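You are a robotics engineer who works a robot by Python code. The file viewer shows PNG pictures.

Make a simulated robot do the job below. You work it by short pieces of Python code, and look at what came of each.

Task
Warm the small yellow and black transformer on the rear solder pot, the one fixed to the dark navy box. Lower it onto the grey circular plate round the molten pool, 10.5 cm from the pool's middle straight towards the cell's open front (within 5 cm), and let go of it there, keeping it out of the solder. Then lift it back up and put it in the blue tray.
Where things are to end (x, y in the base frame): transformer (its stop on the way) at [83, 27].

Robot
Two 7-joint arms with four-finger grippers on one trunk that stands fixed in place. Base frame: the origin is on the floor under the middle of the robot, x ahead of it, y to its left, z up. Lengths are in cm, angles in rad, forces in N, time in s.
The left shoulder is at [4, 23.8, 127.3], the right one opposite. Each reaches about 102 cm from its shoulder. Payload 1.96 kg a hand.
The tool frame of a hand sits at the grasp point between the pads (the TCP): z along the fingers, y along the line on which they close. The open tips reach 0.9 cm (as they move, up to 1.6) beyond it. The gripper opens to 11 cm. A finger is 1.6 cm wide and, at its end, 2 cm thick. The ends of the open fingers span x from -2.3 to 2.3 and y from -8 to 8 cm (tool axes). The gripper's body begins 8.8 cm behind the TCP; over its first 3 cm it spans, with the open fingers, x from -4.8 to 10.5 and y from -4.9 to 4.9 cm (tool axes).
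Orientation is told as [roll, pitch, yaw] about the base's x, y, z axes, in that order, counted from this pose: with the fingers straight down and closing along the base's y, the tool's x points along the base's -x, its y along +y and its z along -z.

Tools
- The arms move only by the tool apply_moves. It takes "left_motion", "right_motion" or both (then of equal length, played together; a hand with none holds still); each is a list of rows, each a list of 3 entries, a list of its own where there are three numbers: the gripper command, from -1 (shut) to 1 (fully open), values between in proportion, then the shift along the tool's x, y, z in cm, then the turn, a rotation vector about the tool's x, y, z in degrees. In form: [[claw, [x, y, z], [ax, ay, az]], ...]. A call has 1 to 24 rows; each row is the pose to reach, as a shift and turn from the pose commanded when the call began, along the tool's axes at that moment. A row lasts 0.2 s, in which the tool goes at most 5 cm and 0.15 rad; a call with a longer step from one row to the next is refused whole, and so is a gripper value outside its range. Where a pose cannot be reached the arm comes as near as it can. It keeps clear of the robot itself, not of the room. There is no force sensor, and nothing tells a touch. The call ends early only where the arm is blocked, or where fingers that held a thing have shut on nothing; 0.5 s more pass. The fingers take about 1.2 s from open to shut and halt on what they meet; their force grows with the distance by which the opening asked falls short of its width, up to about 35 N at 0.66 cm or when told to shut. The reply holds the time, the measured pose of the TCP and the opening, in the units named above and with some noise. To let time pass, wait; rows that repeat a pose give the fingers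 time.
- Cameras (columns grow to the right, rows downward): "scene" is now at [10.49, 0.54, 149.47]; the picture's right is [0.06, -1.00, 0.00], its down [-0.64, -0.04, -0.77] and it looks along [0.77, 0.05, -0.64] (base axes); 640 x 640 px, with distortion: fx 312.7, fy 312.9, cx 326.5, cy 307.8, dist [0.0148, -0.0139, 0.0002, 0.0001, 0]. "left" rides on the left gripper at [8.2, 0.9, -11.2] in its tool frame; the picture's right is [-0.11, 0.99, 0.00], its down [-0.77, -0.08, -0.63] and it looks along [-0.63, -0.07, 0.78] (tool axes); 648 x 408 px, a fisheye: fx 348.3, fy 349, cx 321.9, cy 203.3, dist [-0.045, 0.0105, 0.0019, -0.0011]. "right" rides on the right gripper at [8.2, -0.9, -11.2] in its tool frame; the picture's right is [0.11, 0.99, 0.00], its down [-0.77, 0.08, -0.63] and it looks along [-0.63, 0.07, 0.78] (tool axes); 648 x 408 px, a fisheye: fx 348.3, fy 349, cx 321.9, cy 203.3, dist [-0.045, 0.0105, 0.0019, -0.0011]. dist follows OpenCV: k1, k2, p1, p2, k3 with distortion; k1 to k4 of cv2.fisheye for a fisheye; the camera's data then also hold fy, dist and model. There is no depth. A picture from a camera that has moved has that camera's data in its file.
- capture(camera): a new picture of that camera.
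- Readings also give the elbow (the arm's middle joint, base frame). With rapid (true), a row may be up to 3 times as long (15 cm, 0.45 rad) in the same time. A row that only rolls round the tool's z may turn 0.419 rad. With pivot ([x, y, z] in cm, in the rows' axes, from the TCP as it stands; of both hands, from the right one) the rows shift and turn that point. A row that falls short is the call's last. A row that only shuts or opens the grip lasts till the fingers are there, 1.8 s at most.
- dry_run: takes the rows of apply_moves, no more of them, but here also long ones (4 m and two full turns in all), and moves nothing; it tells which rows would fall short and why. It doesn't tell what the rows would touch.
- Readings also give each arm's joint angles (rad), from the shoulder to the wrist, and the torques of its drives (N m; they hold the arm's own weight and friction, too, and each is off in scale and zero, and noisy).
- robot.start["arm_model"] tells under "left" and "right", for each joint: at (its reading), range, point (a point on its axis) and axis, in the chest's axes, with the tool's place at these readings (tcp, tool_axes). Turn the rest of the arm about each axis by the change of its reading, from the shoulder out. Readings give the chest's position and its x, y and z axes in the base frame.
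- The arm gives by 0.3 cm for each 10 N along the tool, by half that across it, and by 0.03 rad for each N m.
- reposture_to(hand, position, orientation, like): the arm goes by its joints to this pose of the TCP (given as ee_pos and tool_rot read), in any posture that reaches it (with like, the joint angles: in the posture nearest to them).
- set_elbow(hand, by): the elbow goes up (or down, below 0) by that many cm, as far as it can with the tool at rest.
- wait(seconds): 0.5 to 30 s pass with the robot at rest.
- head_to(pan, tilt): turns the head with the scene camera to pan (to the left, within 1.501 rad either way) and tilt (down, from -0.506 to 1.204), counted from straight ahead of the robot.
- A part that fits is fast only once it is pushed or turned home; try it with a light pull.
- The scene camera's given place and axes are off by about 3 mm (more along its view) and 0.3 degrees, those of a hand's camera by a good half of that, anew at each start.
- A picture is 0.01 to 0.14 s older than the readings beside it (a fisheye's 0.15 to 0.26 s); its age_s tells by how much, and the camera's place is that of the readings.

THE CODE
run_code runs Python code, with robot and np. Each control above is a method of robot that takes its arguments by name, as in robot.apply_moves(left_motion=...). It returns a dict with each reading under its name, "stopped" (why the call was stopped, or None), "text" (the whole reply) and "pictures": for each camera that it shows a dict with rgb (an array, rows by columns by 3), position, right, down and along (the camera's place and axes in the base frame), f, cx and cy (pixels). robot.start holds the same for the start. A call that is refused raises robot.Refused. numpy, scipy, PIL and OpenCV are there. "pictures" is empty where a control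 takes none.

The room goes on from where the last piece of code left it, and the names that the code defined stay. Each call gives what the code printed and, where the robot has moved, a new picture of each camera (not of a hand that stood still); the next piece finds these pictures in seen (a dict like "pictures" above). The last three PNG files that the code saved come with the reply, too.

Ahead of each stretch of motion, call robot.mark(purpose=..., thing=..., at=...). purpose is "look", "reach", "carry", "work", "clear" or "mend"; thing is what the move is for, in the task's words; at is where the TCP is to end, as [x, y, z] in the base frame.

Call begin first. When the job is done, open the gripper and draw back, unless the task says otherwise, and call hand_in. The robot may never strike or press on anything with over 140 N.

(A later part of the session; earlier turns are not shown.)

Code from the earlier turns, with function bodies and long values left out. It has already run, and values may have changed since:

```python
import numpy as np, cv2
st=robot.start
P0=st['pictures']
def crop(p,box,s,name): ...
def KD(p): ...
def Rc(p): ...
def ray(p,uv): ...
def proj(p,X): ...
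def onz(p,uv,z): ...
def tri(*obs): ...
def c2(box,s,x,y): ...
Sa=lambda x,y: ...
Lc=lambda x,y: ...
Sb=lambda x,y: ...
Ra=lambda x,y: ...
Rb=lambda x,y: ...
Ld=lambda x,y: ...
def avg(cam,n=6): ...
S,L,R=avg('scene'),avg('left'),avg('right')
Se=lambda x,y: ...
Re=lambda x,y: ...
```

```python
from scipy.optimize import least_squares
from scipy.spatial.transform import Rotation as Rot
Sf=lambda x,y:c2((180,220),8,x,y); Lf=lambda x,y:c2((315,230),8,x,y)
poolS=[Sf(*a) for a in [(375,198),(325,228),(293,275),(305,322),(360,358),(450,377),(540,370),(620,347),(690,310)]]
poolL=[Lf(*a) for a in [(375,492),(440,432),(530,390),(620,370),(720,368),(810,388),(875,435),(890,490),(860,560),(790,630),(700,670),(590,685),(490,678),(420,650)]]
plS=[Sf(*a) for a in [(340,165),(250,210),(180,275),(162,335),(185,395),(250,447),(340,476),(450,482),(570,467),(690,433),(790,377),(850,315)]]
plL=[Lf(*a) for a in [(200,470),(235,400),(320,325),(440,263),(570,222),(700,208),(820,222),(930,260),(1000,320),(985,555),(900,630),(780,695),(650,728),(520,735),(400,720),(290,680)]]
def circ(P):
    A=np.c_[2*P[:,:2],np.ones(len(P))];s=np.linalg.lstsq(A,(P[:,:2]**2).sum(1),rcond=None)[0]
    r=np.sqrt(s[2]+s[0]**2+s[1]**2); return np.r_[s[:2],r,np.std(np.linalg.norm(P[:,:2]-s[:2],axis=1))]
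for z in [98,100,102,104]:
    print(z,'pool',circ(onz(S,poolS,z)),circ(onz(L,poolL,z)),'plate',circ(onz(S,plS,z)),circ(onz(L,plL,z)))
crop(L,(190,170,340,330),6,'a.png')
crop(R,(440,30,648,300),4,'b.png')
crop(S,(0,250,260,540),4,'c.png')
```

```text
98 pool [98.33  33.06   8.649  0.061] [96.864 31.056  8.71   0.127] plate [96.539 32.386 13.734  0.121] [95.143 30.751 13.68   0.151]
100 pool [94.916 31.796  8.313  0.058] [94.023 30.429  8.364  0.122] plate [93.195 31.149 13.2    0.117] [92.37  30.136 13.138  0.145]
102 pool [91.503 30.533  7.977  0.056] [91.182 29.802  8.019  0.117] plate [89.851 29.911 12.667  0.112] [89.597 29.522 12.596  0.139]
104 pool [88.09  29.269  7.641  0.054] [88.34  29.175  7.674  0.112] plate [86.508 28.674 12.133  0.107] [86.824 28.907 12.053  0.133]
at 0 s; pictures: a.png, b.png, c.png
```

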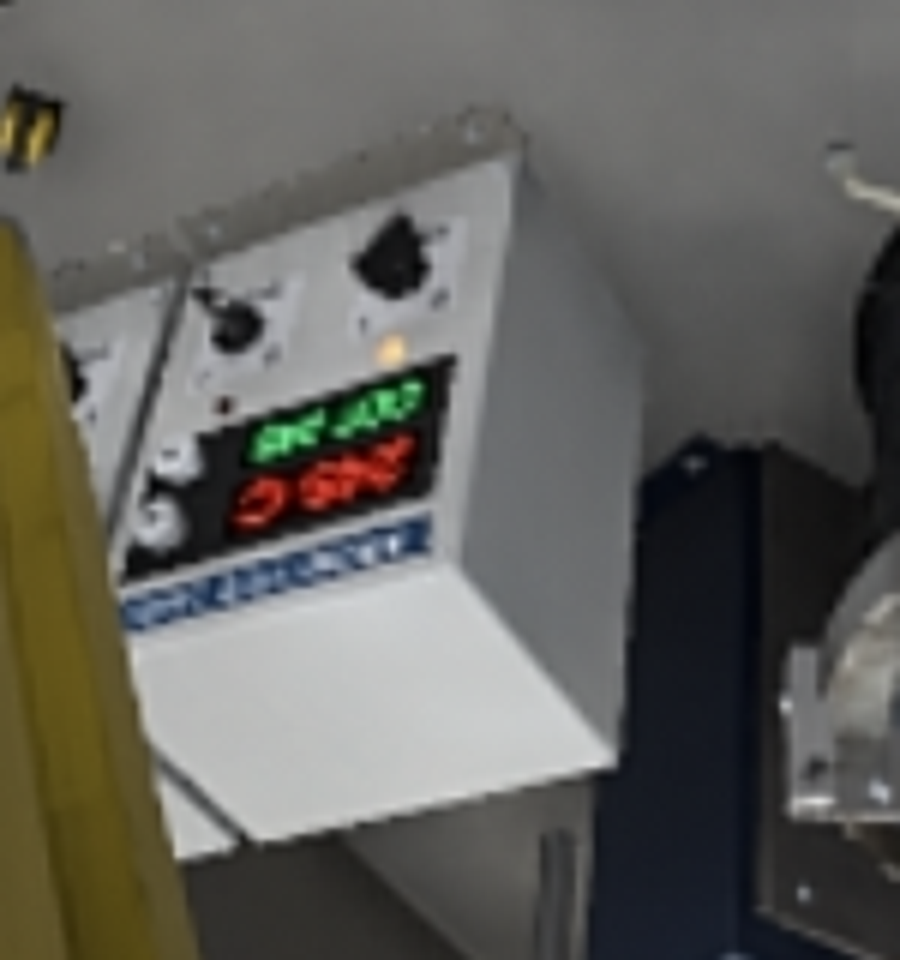

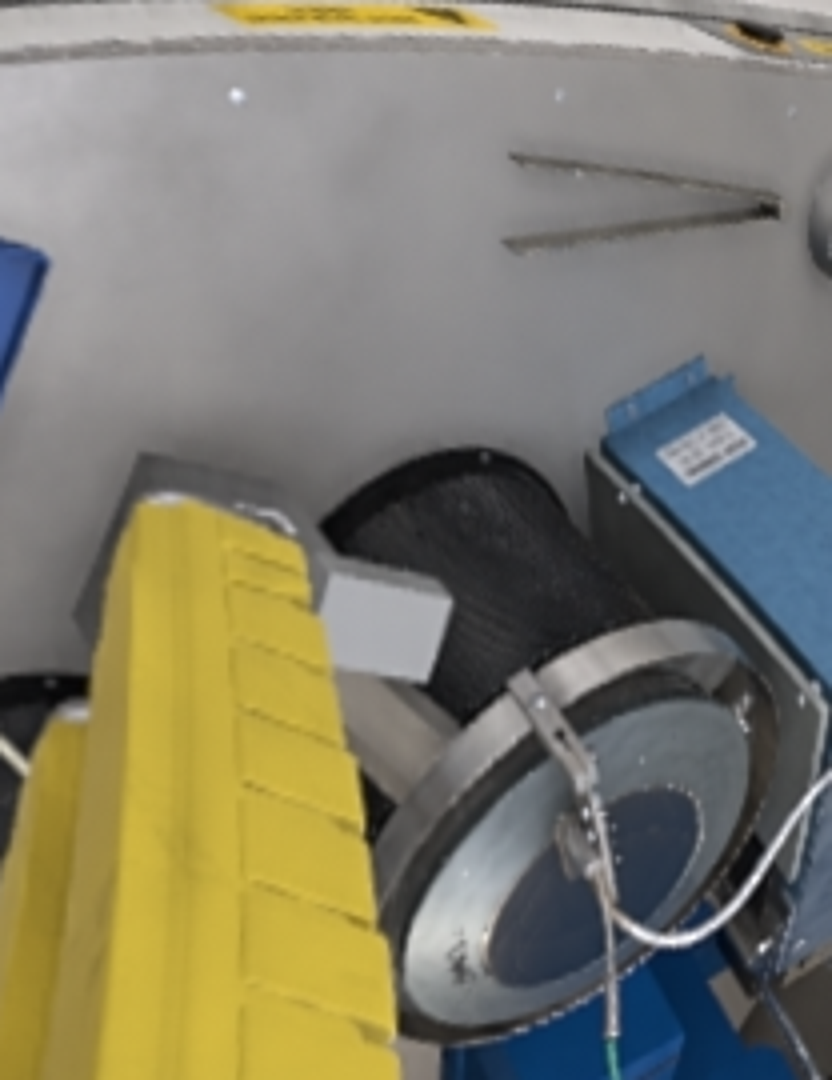

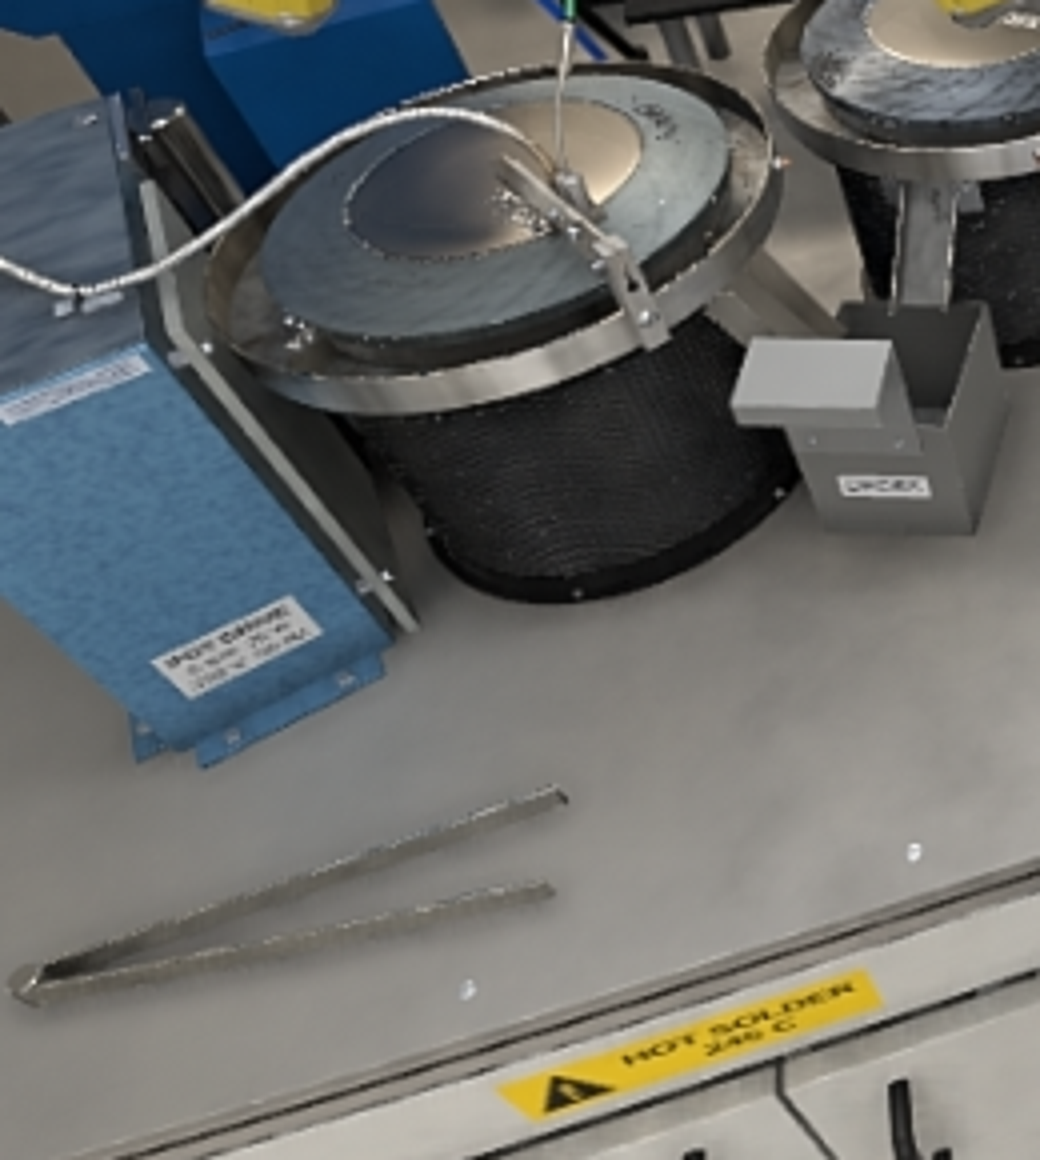

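```python
Lg=lambda x,y:c2((190,170),6,x,y); Rg=lambda x,y:c2((440,30),4,x,y); Sg=lambda x,y:c2((0,250),4,x,y)
def cen(p,uv,sign=1,r=3,ch=None):
    g=p['rgb'].astype(float); g=g.mean(2) if ch is None else ch(g)
    u,v=uv
    for _ in range(3):
        x0,y0=int(round(u)),int(round(v))
        w=g[y0-r:y0+r+1,x0-r:x0+r+1]*sign
        w=w-np.median(w); w=np.clip(w-0.3*w.max(),0,None)
        yy,xx=np.mgrid[y0-r:y0+r+1,x0-r:x0+r+1]
        u,v=(w*xx).sum()/w.sum(),(w*yy).sum()/w.sum()
    return (u,v)
cams={'S':S,'L':L,'R':R}
pts={
'blob1':{'S':cen(S,Sb(377,693)),'R':cen(R,Ra(620,88))},
'blob2':{'S':cen(S,(324,432)),'R':cen(R,Rb(271,20)),'L':cen(L,Ld(544,16))},
'blob3':{'S':cen(S,Sg(914,852)),'R':cen(R,Rg(237,95)),'L':cen(L,(367,43))},
'blob4':{'S':cen(S,Sg(468,990)),'R':cen(R,Rg(560,95)),'L':cen(L,(466,14))},
'lamp1':{'S':Se(246,414),'R':Re(628,205),'L':Lg(393,351)},
'lamp2':{'S':Se(521,356),'R':Re(290,253)},
'dl1':{'S':cen(S,Se(376,388),-1,2),'R':cen(R,Re(471,228),-1,2),'L':cen(L,Lg(224,406),-1,2)},
'dl2':{'S':cen(S,Se(639,331),-1,2),'R':cen(R,Re(154,271),-1,2)},
'topLB':{'S':Se(110,134),'R':Re(763,538),'L':Lg(615,765)},
'navy1':{'S':Sa(748,258),'L':Lc(213,746),'R':Re(803,682)},
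'nscr1':{'S':cen(S,Sa(731,224),1,2),'L':cen(L,Lc(244,785),1,2),'R':cen(R,Re(810,718),1,2)},
'nscr2':{'S':cen(S,Sa(599,162),1,2),'L':cen(L,Lc(433,860),1,2),'R':cen(R,Re(911,785),1,2)},
'nscr3':{'S':cen(S,Sa(707,300),1,2),'L':cen(L,Lc(270,694),1,2),'R':cen(R,Re(841,641),1,2)},
'cable':{'S':Sa(659,792),'L':Lc(300,80),'R':Re(911,112)},
'red':{'S':Sf(635,550),'L':Lf(387,138)},
'ss1':{'S':Sf(800,241),'L':Lf(241,579)},
'ss2':{'S':Sf(852,243),'L':Lf(173,575)},
'scr':{'S':Se(402,526),'R':Re(432,86),'L':Lg(214,231)},
'scr2':{'S':Se(463,512),'R':Re(360,99),'L':Lg(116,247)},
'fpot':{'S':Sg(577,594),'R':Rg(486,457)},
'fbolt':{'S':Sg(646,317),'R':Rg(541,702)},
}
def adj(p,x):
    q=dict(p); q['position']=p['position']+x[:3]; M=Rot.from_rotvec(x[3:]).as_matrix()
    for k in ['right','down','along']: q[k]=M@p[k]
    return q
def bundle(cams,pts,flat=()):
    cn=list(cams);pn=list(pts)
    x0=np.r_[np.zeros(6*len(cn)),np.concatenate([tri(*[(cams[c],u) for c,u in pts[n].items()])[0] for n in pn])]
    def res(x):
        r=[];X=x[6*len(cn):].reshape(-1,3)
        for i,c in enumerate(cn):
            d=x[6*i:6*i+6];q=adj(cams[c],d);s=1 if c[0]=='S' else .6
            r+=list(d[:3]/(.25*s))+list(d[3:]/np.radians(.25*s))
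            idx=[j for j,n in enumerate(pn) if c in pts[n]]
            r+=list(((proj(q,X[idx])-np.array([pts[pn[j]][c] for j in idx]))/.3).ravel())
        z=np.array([X[pn.index(n),2] for n in flat])
        if len(z): r+=list((z-z.mean())/.1)
        return np.array(r)
    o=least_squares(res,x0,loss='soft_l1',x_scale='jac')
    C=np.linalg.inv(o.jac.T@o.jac);sd=np.sqrt(np.diag(C))[6*len(cn):].reshape(-1,3)
    out={c:adj(cams[c],o.x[6*i:6*i+6]) for i,c in enumerate(cn)}
    for i,c in enumerate(cn): print(c,o.x[6*i:6*i+3],np.degrees(o.x[6*i+3:6*i+6]))
    X=o.x[6*len(cn):].reshape(-1,3)
    for j,n in enumerate(pn): print(n,X[j].round(2),sd[j].round(2),[np.abs(proj(out[c],X[j])-u).max().round(1) for c,u in pts[n].items()])
    return out,dict(zip(pn,X))
C2,X2=bundle(cams,pts,['blob1','blob2','blob3','blob4'])
for z in [99,100,101,102]:
    print(z,'pool',circ(onz(C2['S'],poolS,z)),circ(onz(C2['L'],poolL,z)),'plate',circ(onz(C2['S'],plS,z)),circ(onz(C2['L'],plL,z)))
print('tr',tri((C2['S'],Sb(372,240)),(C2['R'],Ra(483,668)),(C2['L'],Ld(174,558))))
```

```text
S [-0.058 -0.153 -0.228] [-0.312  0.052 -0.067]
L [-0.029 -0.001  0.064] [0.144 0.052 0.024]
R [0.051 0.051 0.001] [-0.021 -0.032 -0.041]
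blob1 [ 58.25 -18.22  76.2 ] [0.34 0.25 0.67] [np.float64(0.4), np.float64(0.2)]
blob2 [49.68  2.98 76.15] [0.28 0.2  0.67] [np.float64(0.5), np.float64(0.2), np.float64(0.2)]
blob3 [41.17 24.28 76.14] [0.23 0.31 0.67] [np.float64(0.3), np.float64(0.2), np.float64(0.2)]
blob4 [32.66 45.5  76.17] [0.2  0.51 0.67] [np.float64(0.1), np.float64(0.1), np.float64(0.2)]
lamp1 [81.   -2.24 88.42] [0.58 0.19 0.61] [np.float64(0.4), np.float64(0.1), np.float64(0.0)]
lamp2 [ 87.78 -19.3   88.42] [0.9  0.28 0.85] [np.float64(0.2), np.float64(0.1)]
dl1 [ 84.04 -10.    88.44] [0.63 0.21 0.64] [np.float64(0.1), np.float64(0.0), np.float64(0.0)]
dl2 [ 90.49 -26.92  88.76] [1.04 0.39 0.94] [np.float64(0.1), np.float64(0.1)]
topLB [ 90.93   6.6  101.35] [0.64 0.2  0.46] [np.float64(0.1), np.float64(0.3), np.float64(0.2)]
navy1 [ 98.81  10.96 105.4 ] [0.72 0.22 0.43] [np.float64(0.0), np.float64(0.2), np.float64(0.2)]
nscr1 [101.62  12.36 106.29] [0.76 0.23 0.43] [np.float64(0.3), np.float64(0.1), np.float64(0.1)]
nscr2 [110.29  22.11 106.41] [0.88 0.31 0.45] [np.float64(0.2), np.float64(0.1), np.float64(0.0)]
nscr3 [ 99.07  13.7  102.35] [0.74 0.24 0.47] [np.float64(0.3), np.float64(0.1), np.float64(0.4)]
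cable [80.97 15.77 76.44] [0.61 0.28 0.76] [np.float64(0.3), np.float64(0.1), np.float64(0.1)]
red [76.49 22.27 99.46] [0.64 0.28 0.58] [np.float64(0.1), np.float64(0.1)]
ss1 [ 89.75  18.65 103.81] [0.83 0.26 0.56] [np.float64(0.1), np.float64(0.0)]
ss2 [ 89.36  16.72 103.94] [0.85 0.25 0.58] [np.float64(0.2), np.float64(0.2)]
scr [ 83.96 -12.91  77.01] [0.69 0.24 0.82] [np.float64(0.1), np.float64(0.1), np.float64(0.1)]
scr2 [ 83.21 -16.92  79.31] [0.74 0.26 0.83] [np.float64(1.3), np.float64(2.2), np.float64(0.7)]
fpot [55.88 51.45 77.09] [0.4  0.64 0.77] [np.float64(0.1), np.float64(0.1)]
fbolt [ 59.01  40.35 100.21] [0.36 0.44 0.46] [np.float64(0.1), np.float64(0.1)]
99 pool [95.688 31.633  8.34   0.057] [95.418 30.91   8.541  0.128] plate [93.943 30.976 13.265  0.12 ] [93.73  30.612 13.416  0.151]
100 pool [93.991 31.011  8.174  0.056] [94.    30.593  8.369  0.126] plate [92.281 30.367 13.001  0.118] [92.346 30.302 13.145  0.148]
101 pool [92.294 30.389  8.008  0.055] [92.581 30.277  8.196  0.123] plate [90.619 29.758 12.736  0.116] [90.961 29.992 12.874  0.145]
102 pool [90.597 29.767  7.842  0.053] [91.162 29.96   8.024  0.121] plate [88.956 29.149 12.472  0.113] [89.576 29.681 12.603  0.142]
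tr (array([ 77.28, -20.24,  77.83]), [array([-0.3, -0.2]), array([-0.4, -0.3]), array([-0., -0.])])
at 0 s; pictures: none, as the robot has not moved
```

```python
S2,L2,R2=C2['S'],C2['L'],C2['R']
Rh=lambda x,y:c2((239,144),20,x,y)
a=onz(R2,[Rh(378,235),Rh(575,365),Rh(243,405)],76.6);print(a)
print(np.degrees(np.arctan2(*(a[1]-a[0])[[1,0]])),np.linalg.norm(a[1]-a[0]),np.degrees(np.arctan2(*(a[2]-a[0])[[1,0]])),np.linalg.norm(a[2]-a[0]))
a=onz(S2,[Sb(389,292),Sb(321,264),Sb(417,245)],76.6);print(a)
print(np.degrees(np.arctan2(*(a[1]-a[0])[[1,0]])),np.linalg.norm(a[1]-a[0]),np.degrees(np.arctan2(*(a[2]-a[0])[[1,0]])),np.linalg.norm(a[2]-a[0]))
R0=np.diag([-1.,1,-1])
def rot_of(rpy): return Rot.from_euler('xyz',rpy).as_matrix()@R0
def rpy_of(M): return Rot.from_matrix(M@R0).as_euler('xyz')
def tool(az,tilt,top=True):
    M=Rot.from_euler('z',az,degrees=True).as_matrix()@Rot.from_euler('y',-tilt,degrees=True).as_matrix()@R0
    return M@np.diag([-1.,-1,1]) if top else M
AM=st['arm_model'];chest=np.array(st['chest position'])
def fk(h,q,full=False):
    m=AM[h];M=np.eye(3);t=np.zeros(3);P=[]
    for i in range(7):
        p=np.array(m['point'][i]);ax=np.array(m['axis'][i]);ax=ax/np.linalg.norm(ax)
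        P.append(M@p+t+chest)
        Q=Rot.from_rotvec(ax*(q[i]-m['at'][i])).as_matrix()
        t=t+M@(p-Q@p);M=M@Q
    r=(M@np.array(m['tcp'])+t+chest,M@np.array(m['tool_axes']).T)
    return r+(np.array(P),) if full else r
for h in ['left','right']:
    q=np.array(AM[h]['at'])
    for e in [0.035,.2,.4,.6,.8]:
        q[3]=e;P=fk(h,q,True)[2];print(h,e,np.linalg.norm(P[5]-P[1]).round(2),end='; ')
    print()
sh={'left':np.array([4.2,23.83,127.3]),'right':np.array([4.2,-23.83,127.3])}
for h,p,az in [('left',[78.6,-21,79],-30),('right',[84.2,27.6,103.5],30),('right',[78.6,-21,79],-30)]:
    print(h,[(t,np.linalg.norm(np.array(p)-22.8*tool(az,t)[:,2]-sh[h]).round(1)) for t in [10,20,30,35,40,45,50,55]])
crop(S,(391,335,421,365),25,'a.png');crop(L,(180,176,210,206),25,'b.png');crop(S,(370,90,600,300),4,'c.png')
```

```text
[[ 75.686 -20.725  76.6  ]
 [ 77.011 -18.383  76.6  ]
 [ 78.165 -22.075  76.6  ]]
60.51007826760427 2.69075563637537 -28.571857002864053 2.822691119909218
[[ 75.692 -20.982  76.6  ]
 [ 76.951 -18.558  76.6  ]
 [ 78.196 -22.404  76.6  ]]
62.55722098325608 2.7316361824592463 -29.601072870849332 2.8791587027828323
left 0.035 78.7; left 0.2 78.87; left 0.4 78.37; left 0.6 77.1; left 0.8 75.07; 
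right 0.035 78.7; right 0.2 78.87; right 0.4 78.37; right 0.6 77.1; right 0.8 75.07; 
left [(10, np.float64(86.8)), (20, np.float64(83.5)), (30, np.float64(80.7)), (35, np.float64(79.5)), (40, np.float64(78.5)), (45, np.float64(77.7)), (50, np.float64(77.1)), (55, np.float64(76.7))]
right [(10, np.float64(91.2)), (20, np.float64(87.3)), (30, np.float64(83.8)), (35, np.float64(82.2)), (40, np.float64(80.7)), (45, np.float64(79.4)), (50, np.float64(78.2)), (55, np.float64(77.2))]
right [(10, np.float64(75.7)), (20, np.float64(73.1)), (30, np.float64(71.1)), (35, np.float64(70.3)), (40, np.float64(69.7)), (45, np.float64(69.3)), (50, np.float64(69.1)), (55, np.float64(69.1))]
at 0 s; pictures: a.png, b.png, c.png
```

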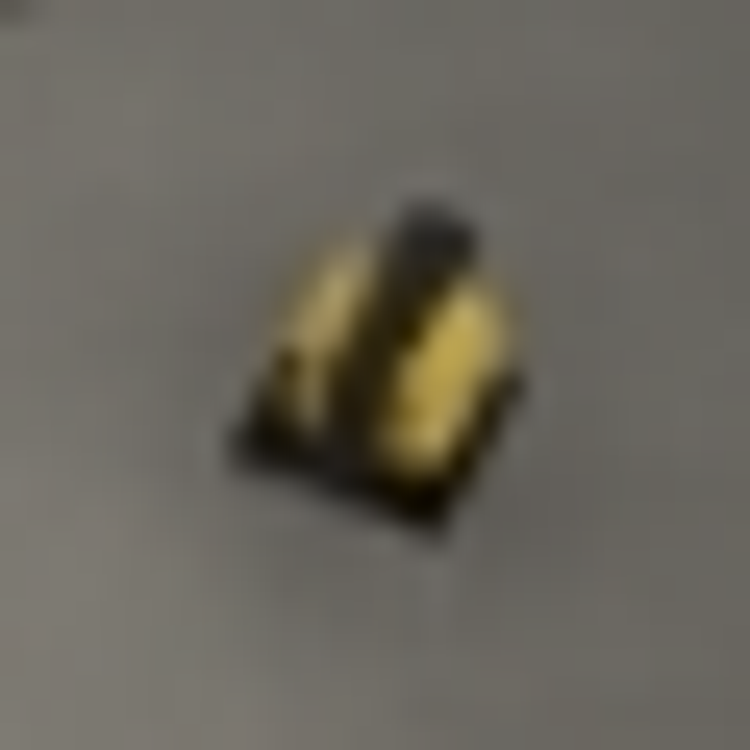

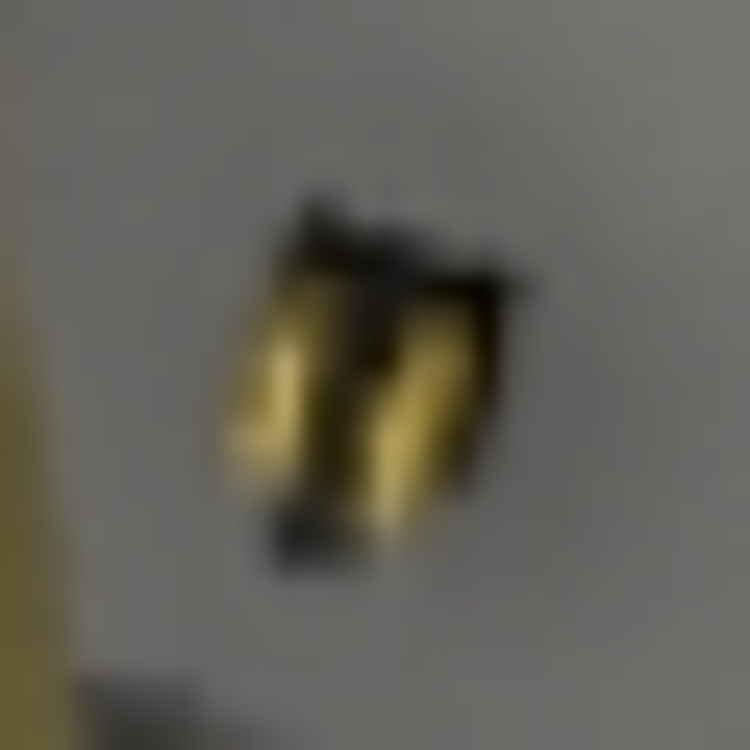

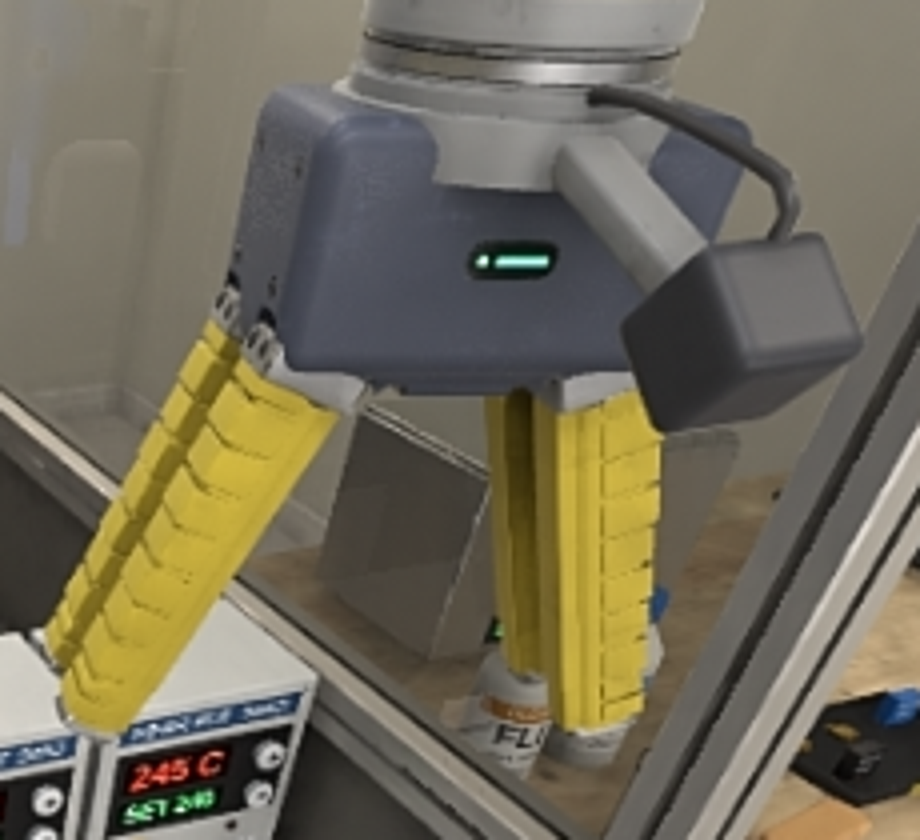

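```python
from scipy.interpolate import CubicSpline, PchipInterpolator
from scipy.spatial.transform import Slerp
cmd={'p':np.array(st['left_ee_pos'],float),'M':rot_of(st['left_tool_rot']),'g':1.0}
def claw(w): return w/11*2-1
def plan(wps,vmax=4.5,wmax=0.135,ease=2.0,start=None):
    s0=start or cmd
    P=np.array([s0['p']]+[w[0] for w in wps],float);Rs=Rot.from_matrix([s0['M']]+[w[1] for w in wps]);G=[s0['g']]+[w[2] for w in wps]
    d=[max(np.linalg.norm(P[i+1]-P[i])/vmax,(Rs[i].inv()*Rs[i+1]).magnitude()/wmax,1e-3) for i in range(len(wps))]
    t=np.r_[0,np.cumsum(d)];u=np.linspace(0,t[-1],600);u[-1]=t[-1]
    sp=PchipInterpolator(t,P);sl=Slerp(t,Rs)
    pp=sp(u);rr=sl(u)
    c=np.r_[0,np.cumsum(np.maximum(np.linalg.norm(np.diff(pp,axis=0),axis=1)/vmax,(rr[:-1].inv()*rr[1:]).magnitude()/wmax))]
    n=1
    while True:
        k=np.arange(n)+.5;v=np.minimum(1,np.minimum(k+.3,n-k+.1)/ease)
        if v.sum()>=c[-1]:break
        n+=1
    uu=np.clip(np.interp(np.cumsum(v)/v.sum()*c[-1],c,u),0,t[-1])
    return [(sp(x),sl(x).as_matrix(),float(np.interp(x,t,G))) for x in uu]
def rows_of(ps):
    return [[float(np.clip(g,-1,1)),(cmd['M'].T@(p-cmd['p'])).tolist(),Rot.from_matrix(cmd['M'].T@M).as_rotvec(degrees=True).tolist()] for p,M,g in ps]
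def go(ps):
    global last
    for i in range(0,len(ps),24):
        part=ps[i:i+24]
        last=robot.apply_moves(left_motion=rows_of(part))
        cmd.update(p=np.array(part[-1][0]),M=part[-1][1],g=part[-1][2])
        print('stopped',last['stopped'],'t',last['clock'],'pos',last['left_ee_pos'],'err',(np.array(last['left_ee_pos'])-cmd['p']).round(2),'rot err',Rot.from_matrix(rot_of(last['left_tool_rot'])@cmd['M'].T).as_rotvec(degrees=True).round(2),'w',last['left_gripper_width'],'\nq',last['left_joint angles'],'tau',last['left_joint torques'],'elbow',last['left_elbow'])
        if last['stopped']: print(last['text']);break
    return last
# check the rotation convention against the camera data
print(cmd['p']+cmd['M']@[8.2,.9,-11.2],L['position'])
Mg=tool(-29,45);T0=np.array([77.6,-20.3,76.0]);hd=np.array([np.cos(np.radians(-29)),np.sin(np.radians(-29)),0])
Pg=T0+[0,0,1.7]-Mg@np.array([-1.5,0,.5]);print('grasp',Pg)
Ppre=Pg-8*Mg[:,2]+[0,0,2]
sl=Slerp([0,1],Rot.from_matrix([cmd['M'],Mg]))
ps=plan([([54,11,106],sl(.58).as_matrix(),claw(8)),(Ppre,Mg,claw(6))])
print(len(ps))
rh=np.array([[43,-5,130],[43,-8,140],[43,-8,148],[35,-12,141]])
for p,M,g in ps:
    key=[p+M@np.array(k) for k in [(0,7,0),(0,-7,0),(10.5,1,-11),(0,0,-22.8),(0,0,-12)]]
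    print(p.round(1),key[3].round(1),key[2].round(1),min(np.linalg.norm(k-r) for k in key for r in rh).round(1))
print(robot.dry_run(left_motion=rows_of(ps[:23]+[(Pg,Mg,0)]))['text'])
```

```text
[ 25.002  15.406 148.428] [ 25.18  15.24 148.46]
grasp [ 78.218 -20.643  79.114]
23
[ 33.9  15.1 136. ] [ 34.   15.6 158.8] [ 23.4  15.  147.1] 16.7
[ 35.4  15.1 133.4] [ 35.6  16.6 156.1] [ 25.   14.4 144.5] 15.1
[ 37.   15.  130.5] [ 37.2  17.7 153.1] [ 26.9  13.6 141.8] 14.0
[ 38.7  14.8 127.6] [ 38.8  18.6 150.1] [ 28.9  12.8 139.1] 13.8
[ 40.4  14.5 124.8] [ 40.2  19.5 147.1] [ 31.1  12.  136.6] 14.5
[ 42.2  14.2 122.1] [ 41.6  20.3 144.1] [ 33.3  11.2 134.1] 16.0
[ 44.   13.9 119.4] [ 42.8  20.9 141.1] [ 35.6  10.4 131.6] 17.2
[ 45.8  13.4 116.8] [ 44.   21.4 138.1] [ 37.9   9.7 129.3] 15.5
[ 47.6  13.  114.2] [ 45.   21.7 135.1] [ 40.4   8.9 127. ] 14.5
[ 49.5  12.4 111.7] [ 46.1  21.8 132.2] [ 42.9   8.2 124.8] 14.2
[ 51.4  11.9 109.3] [ 47.   21.8 129.3] [ 45.4   7.6 122.6] 14.8
[ 53.3  11.2 106.9] [ 47.9  21.6 126.5] [ 48.    7.  120.5] 16.0
[ 55.3  10.4 104.4] [ 48.9  21.  123.6] [ 50.7   6.2 118.3] 17.9
[ 57.5   8.7 102. ] [ 50.   19.4 120.6] [ 53.5   4.7 116.1] 19.9
[59.7  6.2 99.5] [ 51.2  16.9 117.8] [ 56.3   2.4 113.9] 22.1
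[61.8  3.2 97.3] [ 52.3  13.8 115.1] [ 59.   -0.2 111.9] 24.6
[63.8 -0.  95.3] [ 53.4  10.3 112.7] [ 61.4  -3.1 110. ] 25.3
[65.7 -3.4 93.4] [ 54.4   6.6 110.5] [ 63.8  -6.  108.3] 25.4
[67.6 -6.9 91.7] [ 55.5   2.7 108.5] [ 66.   -9.  106.7] 26.0
[ 69.4 -10.4  90. ] [ 56.7  -1.3 106.6] [ 68.2 -12.1 105.1] 27.3
[ 71.3 -14.   88.4] [ 57.8  -5.5 104.8] [ 70.2 -15.2 103.6] 29.2
[ 72.7 -16.8  87.2] [ 58.8  -8.8 103.4] [ 71.9 -17.7 102.4] 31.2
[ 73.3 -17.9  86.8] [ 59.2 -10.1 102.9] [ 72.5 -18.6 102. ] 32.0
every row is in reach
at 0 s; pictures: scene
```

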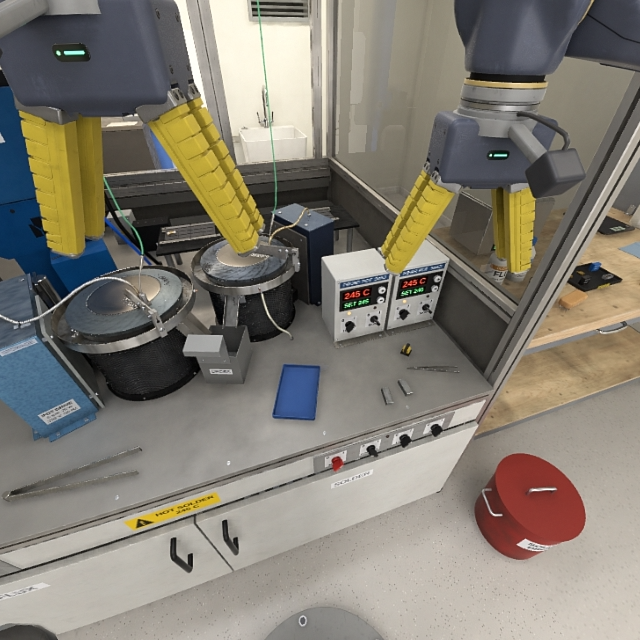

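```python
def readpose(n=8):
    rs=[robot.capture(camera='left') for _ in range(n)]
    P=np.array([r['left_ee_pos'] for r in rs]);M=Rot.from_matrix([rot_of(r['left_tool_rot']) for r in rs]).mean().as_matrix()
    return P.mean(0),M,P.std(0),rs
p,M,sd,rs=readpose();print(p,rpy_of(M),sd,rs[-1]['clock'],rs[-1]['chest position'])
print(p+M@[8.2,.9,-11.2],rs[-1]['pictures']['left']['position'])
Mp=tool(22,56)
r=robot.dry_run(left_motion=rows_of([ps[5],ps[11],ps[17],ps[22],(Pg,Mg,0),(np.array([70,-12,92]),tool(-20,47),0),(np.array([70,12,108]),tool(5,52),0),(np.array([83.7,27.3,108]),Mp,0),(np.array([83.7,27.3,103.5]),Mp,0),(np.array([70,18,109]),tool(10,50),0),(np.array([62,11,79.5]),tool(0,45),0)]))
print(r['text'],[k for k in r])
```

```text
Traceback (most recent call last):
  File "code9", line 6, in <module>
    p,M,sd,rs=readpose();print(p,rpy_of(M),sd,rs[-1]['clock'],rs[-1]['chest position'])
              ~~~~~~~~^^
  File "code9", line 4, in readpose
    P=np.array([r['left_ee_pos'] for r in rs]);M=Rot.from_matrix([rot_of(r['left_tool_rot']) for r in rs]).mean().as_matrix()
                ~^^^^^^^^^^^^^^^
KeyError: 'left_ee_pos'
at 0 s; pictures: none, as the robot has not moved
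```

```python
pa=L['position']-cmd['M']@[8.2,.9,-11.2];pb,Mb=fk('left',AM['left']['at']);print(pa,pb,cmd['p'],rpy_of(Mb))
Mp=tool(22,56)
r=robot.dry_run(left_motion=rows_of([ps[5],ps[11],ps[17],ps[22],(Pg,Mg,0),(np.array([70,-12,92]),tool(-20,47),0),(np.array([70,12,108]),tool(5,52),0),(np.array([83.7,27.3,108]),Mp,0),(np.array([83.7,27.3,103.5]),Mp,0),(np.array([70,18,109]),tool(10,50),0),(np.array([62,11,79.5]),tool(0,45),0)]))
print(r['text'],[k for k in r])
```

```text
[ 33.428  14.984 137.262] [ 33.51  15.05 137.28] [ 33.25  15.15 137.23] [-0.001  0.001  0.081]
left hand would fall short: row 7, 8, 9, 10, 11 (row 7: joint 7 at its end (1 is at the shoulder); short by 13.9 cm and 2.845 rad; another posture of the arm reaches the last pose) ['stopped', 'text', 'left hand would fall short', 'pictures']
at 0 s; pictures: scene
```

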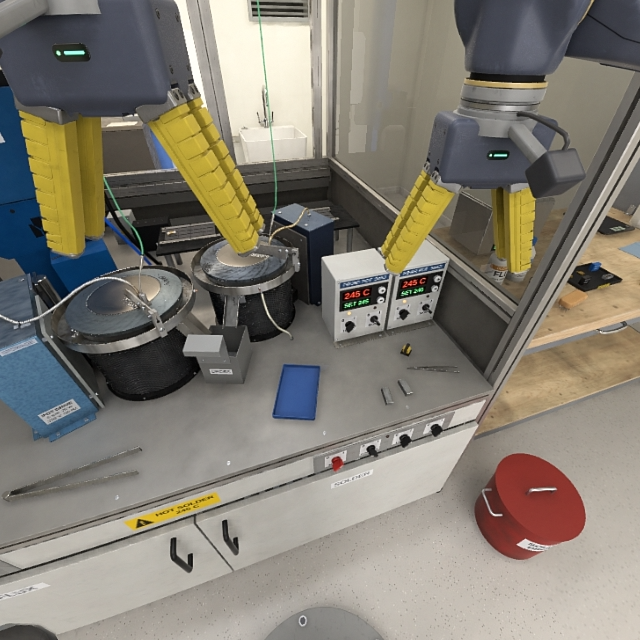

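```python
cmd['p']=np.array([33.43,15.02,137.26]);cmd['M']=rot_of([-0.001,0,0.081])
def unwrap(rows):
    prev=np.zeros(3)
    for r in rows:
        v=np.array(r[2]);n=np.linalg.norm(v)
        if n>1e-6:
            alt=v*(n-360)/n
            if np.linalg.norm(alt-prev)<np.linalg.norm(v-prev): v=alt
        r[2]=v.tolist();prev=v
    return rows
r=robot.dry_run(left_motion=unwrap(rows_of([ps[5],ps[11],ps[17],ps[22],(Pg,Mg,0),(np.array([70,-12,92]),tool(-20,47),0),(np.array([70,12,108]),tool(5,52),0),(np.array([83.7,27.3,108]),Mp,0),(np.array([83.7,27.3,103.5]),Mp,0),(np.array([70,18,109]),tool(10,50),0),(np.array([62,11,79.5]),tool(0,45),0)])))
print(r['text'])
```

```text
left hand would fall short: row 11 (row 11: joint 3, 5 at its end (1 is at the shoulder); short by 20.3 cm and 0.157 rad; another posture of the arm reaches the last pose)
at 0 s; pictures: scene
```

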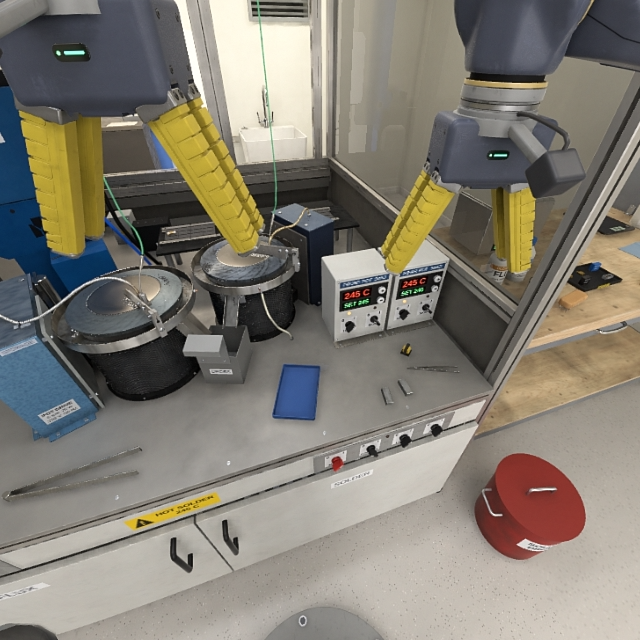

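```python
lim=np.array(AM['left']['range'])
def ikstep(q,p,M,h='left'):
    q=np.array(q,float)
    for _ in range(30):
        a,A=fk(h,q);e=np.r_[(p-a)/100,Rot.from_matrix(M@A.T).as_rotvec()*.3]
        if np.linalg.norm(e)<1e-4:break
        J=np.zeros((6,7))
        for i in range(7):
            d=q.copy();d[i]+=1e-5;b,B=fk(h,d);J[:,i]=np.r_[(b-a)/100,Rot.from_matrix(B@A.T).as_rotvec()*.3]/1e-5
        dq=J.T@np.linalg.solve(J@J.T+1e-5*np.eye(6),e);q+=dq*min(1,.1/np.abs(dq).max())
    return q
def sim(q,ps,every=3):
    for i,(p,M,g) in enumerate(ps):
        q=ikstep(q,p,M)
        if i%every==0 or i==len(ps)-1: print(p.round(0),q.round(2),fk('left',q,True)[2][3].round(0))
    return q
ps=plan([([54,11,106],sl(.58).as_matrix(),claw(8)),(Ppre,Mg,claw(6))])
q=sim(AM['left']['at'],ps+[(Pg,Mg,0)]);print()
p2=plan([([70,-12,92],tool(-20,47),0),([70,12,108],tool(5,52),0),([83.7,27.3,108],Mp,0),([83.7,27.3,103.5],Mp,0)],start=dict(p=Pg,M=Mg,g=0))
q2=sim(q,p2);print()
p3=plan([([70,18,109],tool(10,50),0),([62,11,79.5],tool(0,45),0)],start=dict(p=p2[-1][0],M=Mp,g=0))
q3=sim(q2,p3)
base=[ps[5],ps[11],ps[17],ps[22],(Pg,Mg,0)]+p2[3::4]+[p2[-1]]
for az in [-20,0,10,22,35]:
    r=robot.dry_run(left_motion=unwrap(rows_of(base+[(np.array([70,18,109]),tool((22+az)/2,50),0),(np.array([62,11,79.5]),tool(az,45),0)])))
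    print(az,r['text'])
```

```text
[ 34.  15. 136.] [ 2.14  0.66 -1.26  2.14 -1.62  2.26 -2.16] [ 35.  48. 148.]
[ 39.  15. 128.] [ 1.91  0.74 -1.25  2.22 -1.71  2.04 -1.76] [ 37.  51. 140.]
[ 44.  14. 119.] [ 1.67  0.8  -1.26  2.24 -1.87  1.82 -1.39] [ 37.  53. 132.]
[ 50.  12. 112.] [ 1.44  0.82 -1.25  2.21 -2.06  1.62 -1.04] [ 37.  54. 124.]
[ 55.  10. 104.] [ 1.23  0.77 -1.23  2.12 -2.29  1.45 -0.67] [ 36.  53. 117.]
[62.  3. 97.] [ 1.06  0.57 -1.22  1.94 -2.62  1.37 -0.27] [ 39.  45. 109.]
[68. -7. 92.] [ 0.96  0.28 -1.19  1.65 -2.91  1.33  0.04] [ 40.  33. 103.]
[ 73. -17.  87.] [ 0.9  -0.02 -1.13  1.25 -3.12  1.22  0.27] [ 40.  20. 101.]
[ 78. -21.  79.] [ 0.93 -0.28 -1.02  0.59 -2.99  0.76  0.23] [ 39.   9. 104.]

[ 77. -20.  80.] [ 0.9  -0.22 -1.05  0.76 -3.07  0.88  0.28] [ 39.  11. 102.]
[ 70. -14.  90.] [ 0.88  0.03 -1.14  1.44 -3.31  1.43  0.42] [ 39.  22. 100.]
[70. -5. 99.] [ 0.99  0.2  -1.14  1.73 -3.41  1.78  0.46] [ 42.  30. 104.]
[ 70.   6. 107.] [ 1.1   0.38 -1.11  1.91 -3.45  2.02  0.47] [ 42.  38. 109.]
[ 74.  19. 108.] [ 1.09  0.53 -1.04  1.87 -3.47  1.99  0.5 ] [ 40.  44. 110.]
[ 84.  27. 108.] [ 1.1   0.48 -0.94  1.5  -3.46  1.75  0.53] [ 41.  42. 111.]
[ 84.  27. 104.] [ 1.04  0.47 -0.93  1.47 -3.49  1.68  0.59] [ 40.  41. 108.]

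[ 82.  26. 104.] [ 1.04  0.48 -0.95  1.53 -3.49  1.74  0.57] [ 40.  42. 109.]
[ 72.  20. 109.] [ 1.11  0.55 -1.04  1.91 -3.47  2.08  0.48] [ 40.  45. 111.]
[ 65.  14. 102.] [ 1.01  0.53 -1.14  2.08 -3.52  2.13  0.53] [ 39.  44. 107.]
[62. 11. 89.] [ 0.76  0.5  -1.16  1.98 -3.58  1.85  0.63] [33. 42. 99.]
[62. 11. 80.] [ 0.62  0.47 -1.15  1.82 -3.57  1.59  0.72] [29. 41. 95.]
-20 left hand would fall short: row 12 (row 12: joint 5 at its end (1 is at the shoulder); short by 26.5 cm and 0.349 rad; another posture of the arm reaches the last pose)
0 left hand would fall short: row 12 (row 12: joint 3, 5 at its end (1 is at the shoulder); short by 20.1 cm and 0.157 rad; another posture of the arm reaches the last pose)
10 left hand would fall short: row 12 (row 12: joint 3, 5 at its end (1 is at the shoulder); short by 13.6 cm and 0.07 rad; another posture of the arm reaches the last pose)
22 every row is in reach
35 every row is in reach
at 0 s; pictures: scene
```

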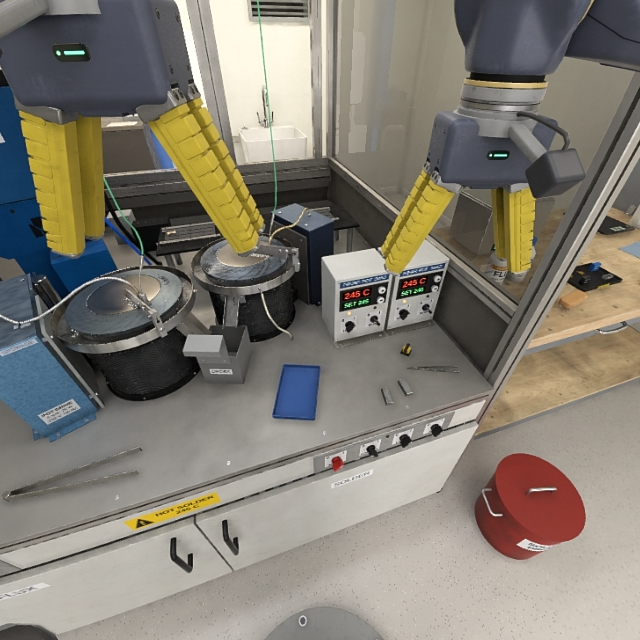

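```python
def swivel(h,q):
    P=fk(h,q,True)[2];a=P[5]-P[1];a/=np.linalg.norm(a);e=P[3]-P[1];e-=a*(e@a)
    up=np.array([0,0,1.])-a*a[2];up/=np.linalg.norm(up);out=np.cross(up,a)*(1 if h=='left' else -1)
    return np.degrees(np.arctan2(e@up,e@out))
rng=np.random.default_rng(0)
def postures(h,p,M,n=50):
    out=[]
    for _ in range(n):
        q=rng.uniform(lim[:,0],lim[:,1]);q[:4]=[rng.uniform(.3,2.2),rng.uniform(-.2,.7),rng.uniform(-2.5,.3),1.3]
        q=ikstep(ikstep(q,p,M,h),p,M,h);q=(q+np.pi)%(2*np.pi)-np.pi
        a,A=fk(h,q)
        if np.linalg.norm(a-p)<.1 and np.abs(A-M).max()<.01 and (q>lim[:,0]).all() and (q<lim[:,1]).all(): out.append((np.sign(q[5]),swivel(h,q),q))
    out.sort(key=lambda o:o[:2]);l=(0,-999)
    for s,w,q in out:
        if s!=l[0] or w-l[1]>14: print('  ',round(w),q.round(2),fk(h,q,True)[2][3].round(0));l=(s,w)
for n,p,M in [('pre',Ppre,Mg),('grasp',Pg,Mg),('mid',np.array([70,12,108.]),tool(5,50)),('pot',np.array([83.7,27.3,103.5]),Mp),('tray',np.array([62,11,79.5]),tool(22,45))]:
    print(n);postures('left',p,M,40)
```

```text
pre
   -71 [ 0.71 -0.21 -0.7   1.19  0.47 -1.29 -2.51] [34. 13. 96.]
   -54 [ 0.82 -0.11 -0.95  1.19  0.59 -1.24 -2.31] [37. 16. 99.]
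   -22 [ 1.07 -0.01 -1.42  1.19  0.77 -1.09 -1.97] [ 43.  20. 106.]
   -4 [ 1.23 -0.   -1.7   1.19  0.84 -0.97 -1.79] [ 46.  20. 112.]
   51 [ 1.62 -0.24 -2.5   1.19  0.84 -0.53 -1.12] [ 47.  11. 127.]
   -89 [ 0.62 -0.34 -0.46  1.19  2.75  1.3  -0.3 ] [31.  8. 95.]
   -10 [ 1.17 -0.   -1.61  1.19 -2.86  1.01  0.75] [ 45.  21. 110.]
   28 [ 1.47 -0.1  -2.17  1.19 -2.62  0.72  1.32] [ 48.  17. 121.]
grasp
   -85 [ 0.82 -0.4  -0.45  0.58  0.21 -0.8  -2.82] [ 36.   5. 102.]
   -69 [ 0.86 -0.34 -0.71  0.58  0.36 -0.79 -2.68] [ 37.   7. 102.]
   -12 [ 1.09 -0.24 -1.6   0.58  0.86 -0.64 -2.23] [ 42.  10. 108.]
   41 [ 1.3  -0.34 -2.44  0.58  1.3  -0.36 -1.9 ] [ 43.   7. 114.]
   -8 [ 1.11 -0.24 -1.67  0.59 -2.56  0.62  0.62] [ 42.  10. 108.]
   10 [ 1.19 -0.26 -1.95  0.59 -2.37  0.53  0.79] [ 43.  10. 110.]
mid
   -92 [ 0.65 -0.19 -0.19  1.94  0.47 -2.19 -2.22] [33. 15. 95.]
   -77 [ 0.7  -0.01 -0.36  1.94  0.68 -2.27 -1.94] [35. 22. 95.]
   -53 [ 0.85  0.25 -0.67  1.94  0.96 -2.27 -1.55] [ 38.  33. 101.]
   -38 [ 0.99  0.39 -0.9   1.94  1.07 -2.19 -1.36] [ 40.  38. 106.]
   -19 [ 1.22  0.5  -1.24  1.94  1.14 -2.01 -1.18] [ 42.  42. 115.]
   25 [ 1.85  0.45 -2.08  1.94  1.16 -1.46 -0.85] [ 44.  41. 137.]
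   40 [ 2.01  0.35 -2.32  1.94  1.12 -1.26 -0.73] [ 44.  37. 143.]
   -101 [ 0.63 -0.3  -0.09  1.94  2.03  2.12 -0.71] [32. 11. 95.]
   -69 [ 0.74  0.08 -0.46  1.94  2.25  2.29 -0.33] [36. 26. 97.]
   -43 [ 0.94  0.35 -0.82  1.94  2.6   2.22  0.15] [ 40.  37. 104.]
   -29 [ 1.1   0.45 -1.06  1.94  2.81  2.11  0.43] [ 42.  41. 110.]
pot
   -123 [ 0.83 -0.37  0.45  1.47 -0.26 -1.31 -2.82] [ 37.   9. 101.]
   -66 [ 0.81  0.2  -0.38  1.47  0.35 -1.69 -1.97] [ 38.  31. 100.]
   -15 [ 1.23  0.55 -1.28  1.47  0.81 -1.61 -1.33] [ 42.  44. 115.]
   5 [ 1.47  0.57 -1.7   1.47  0.92 -1.47 -1.14] [ 43.  45. 123.]
   34 [ 1.78  0.45 -2.26  1.47  1.02 -1.21 -0.89] [ 45.  41. 134.]
   -116 [ 0.8  -0.31  0.34  1.47  2.17  1.38 -0.35] [ 37.  12. 100.]
   -83 [ 0.77  0.03 -0.14  1.47  2.34  1.62 -0.04] [37. 25. 98.]
   -56 [ 0.86  0.29 -0.54  1.47  2.56  1.7   0.27] [ 39.  35. 102.]
   -41 [ 0.96  0.41 -0.78  1.47  2.7   1.7   0.47] [ 40.  39. 105.]
   27 [ 1.71  0.49 -2.13  1.47 -2.85  1.28  1.48] [ 44.  42. 131.]
tray
   -111 [ 0.16 -0.33 -0.15  1.73 -0.26 -1.44 -2.25] [14.  9. 87.]
   -94 [ 0.21 -0.15 -0.35  1.73 -0.09 -1.62 -1.98] [16. 16. 85.]
   -80 [ 0.28  0.01 -0.53  1.73  0.08 -1.77 -1.73] [19. 22. 86.]
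   -64 [ 0.39  0.15 -0.74  1.73  0.27 -1.89 -1.46] [23. 28. 87.]
   -48 [ 0.53  0.27 -0.98  1.73  0.47 -1.97 -1.19] [28. 33. 91.]
   -29 [ 0.75  0.37 -1.31  1.73  0.69 -2.   -0.89] [34. 37. 97.]
   -6 [ 1.04  0.38 -1.72  1.73  0.89 -1.93 -0.59] [ 40.  37. 105.]
   35 [ 1.47  0.17 -2.37  1.73  1.06 -1.59 -0.21] [ 48.  29. 120.]
   -95 [ 0.2  -0.15 -0.35  1.73  2.08  1.62  0.19] [16. 16. 85.]
   -73 [ 0.32  0.08 -0.63  1.73  2.16  1.82  0.39] [21. 25. 86.]
   -45 [ 0.57  0.29 -1.04  1.73  2.35  1.98  0.7 ] [29. 34. 92.]
at 0 s; pictures: none, as the robot has not moved
```

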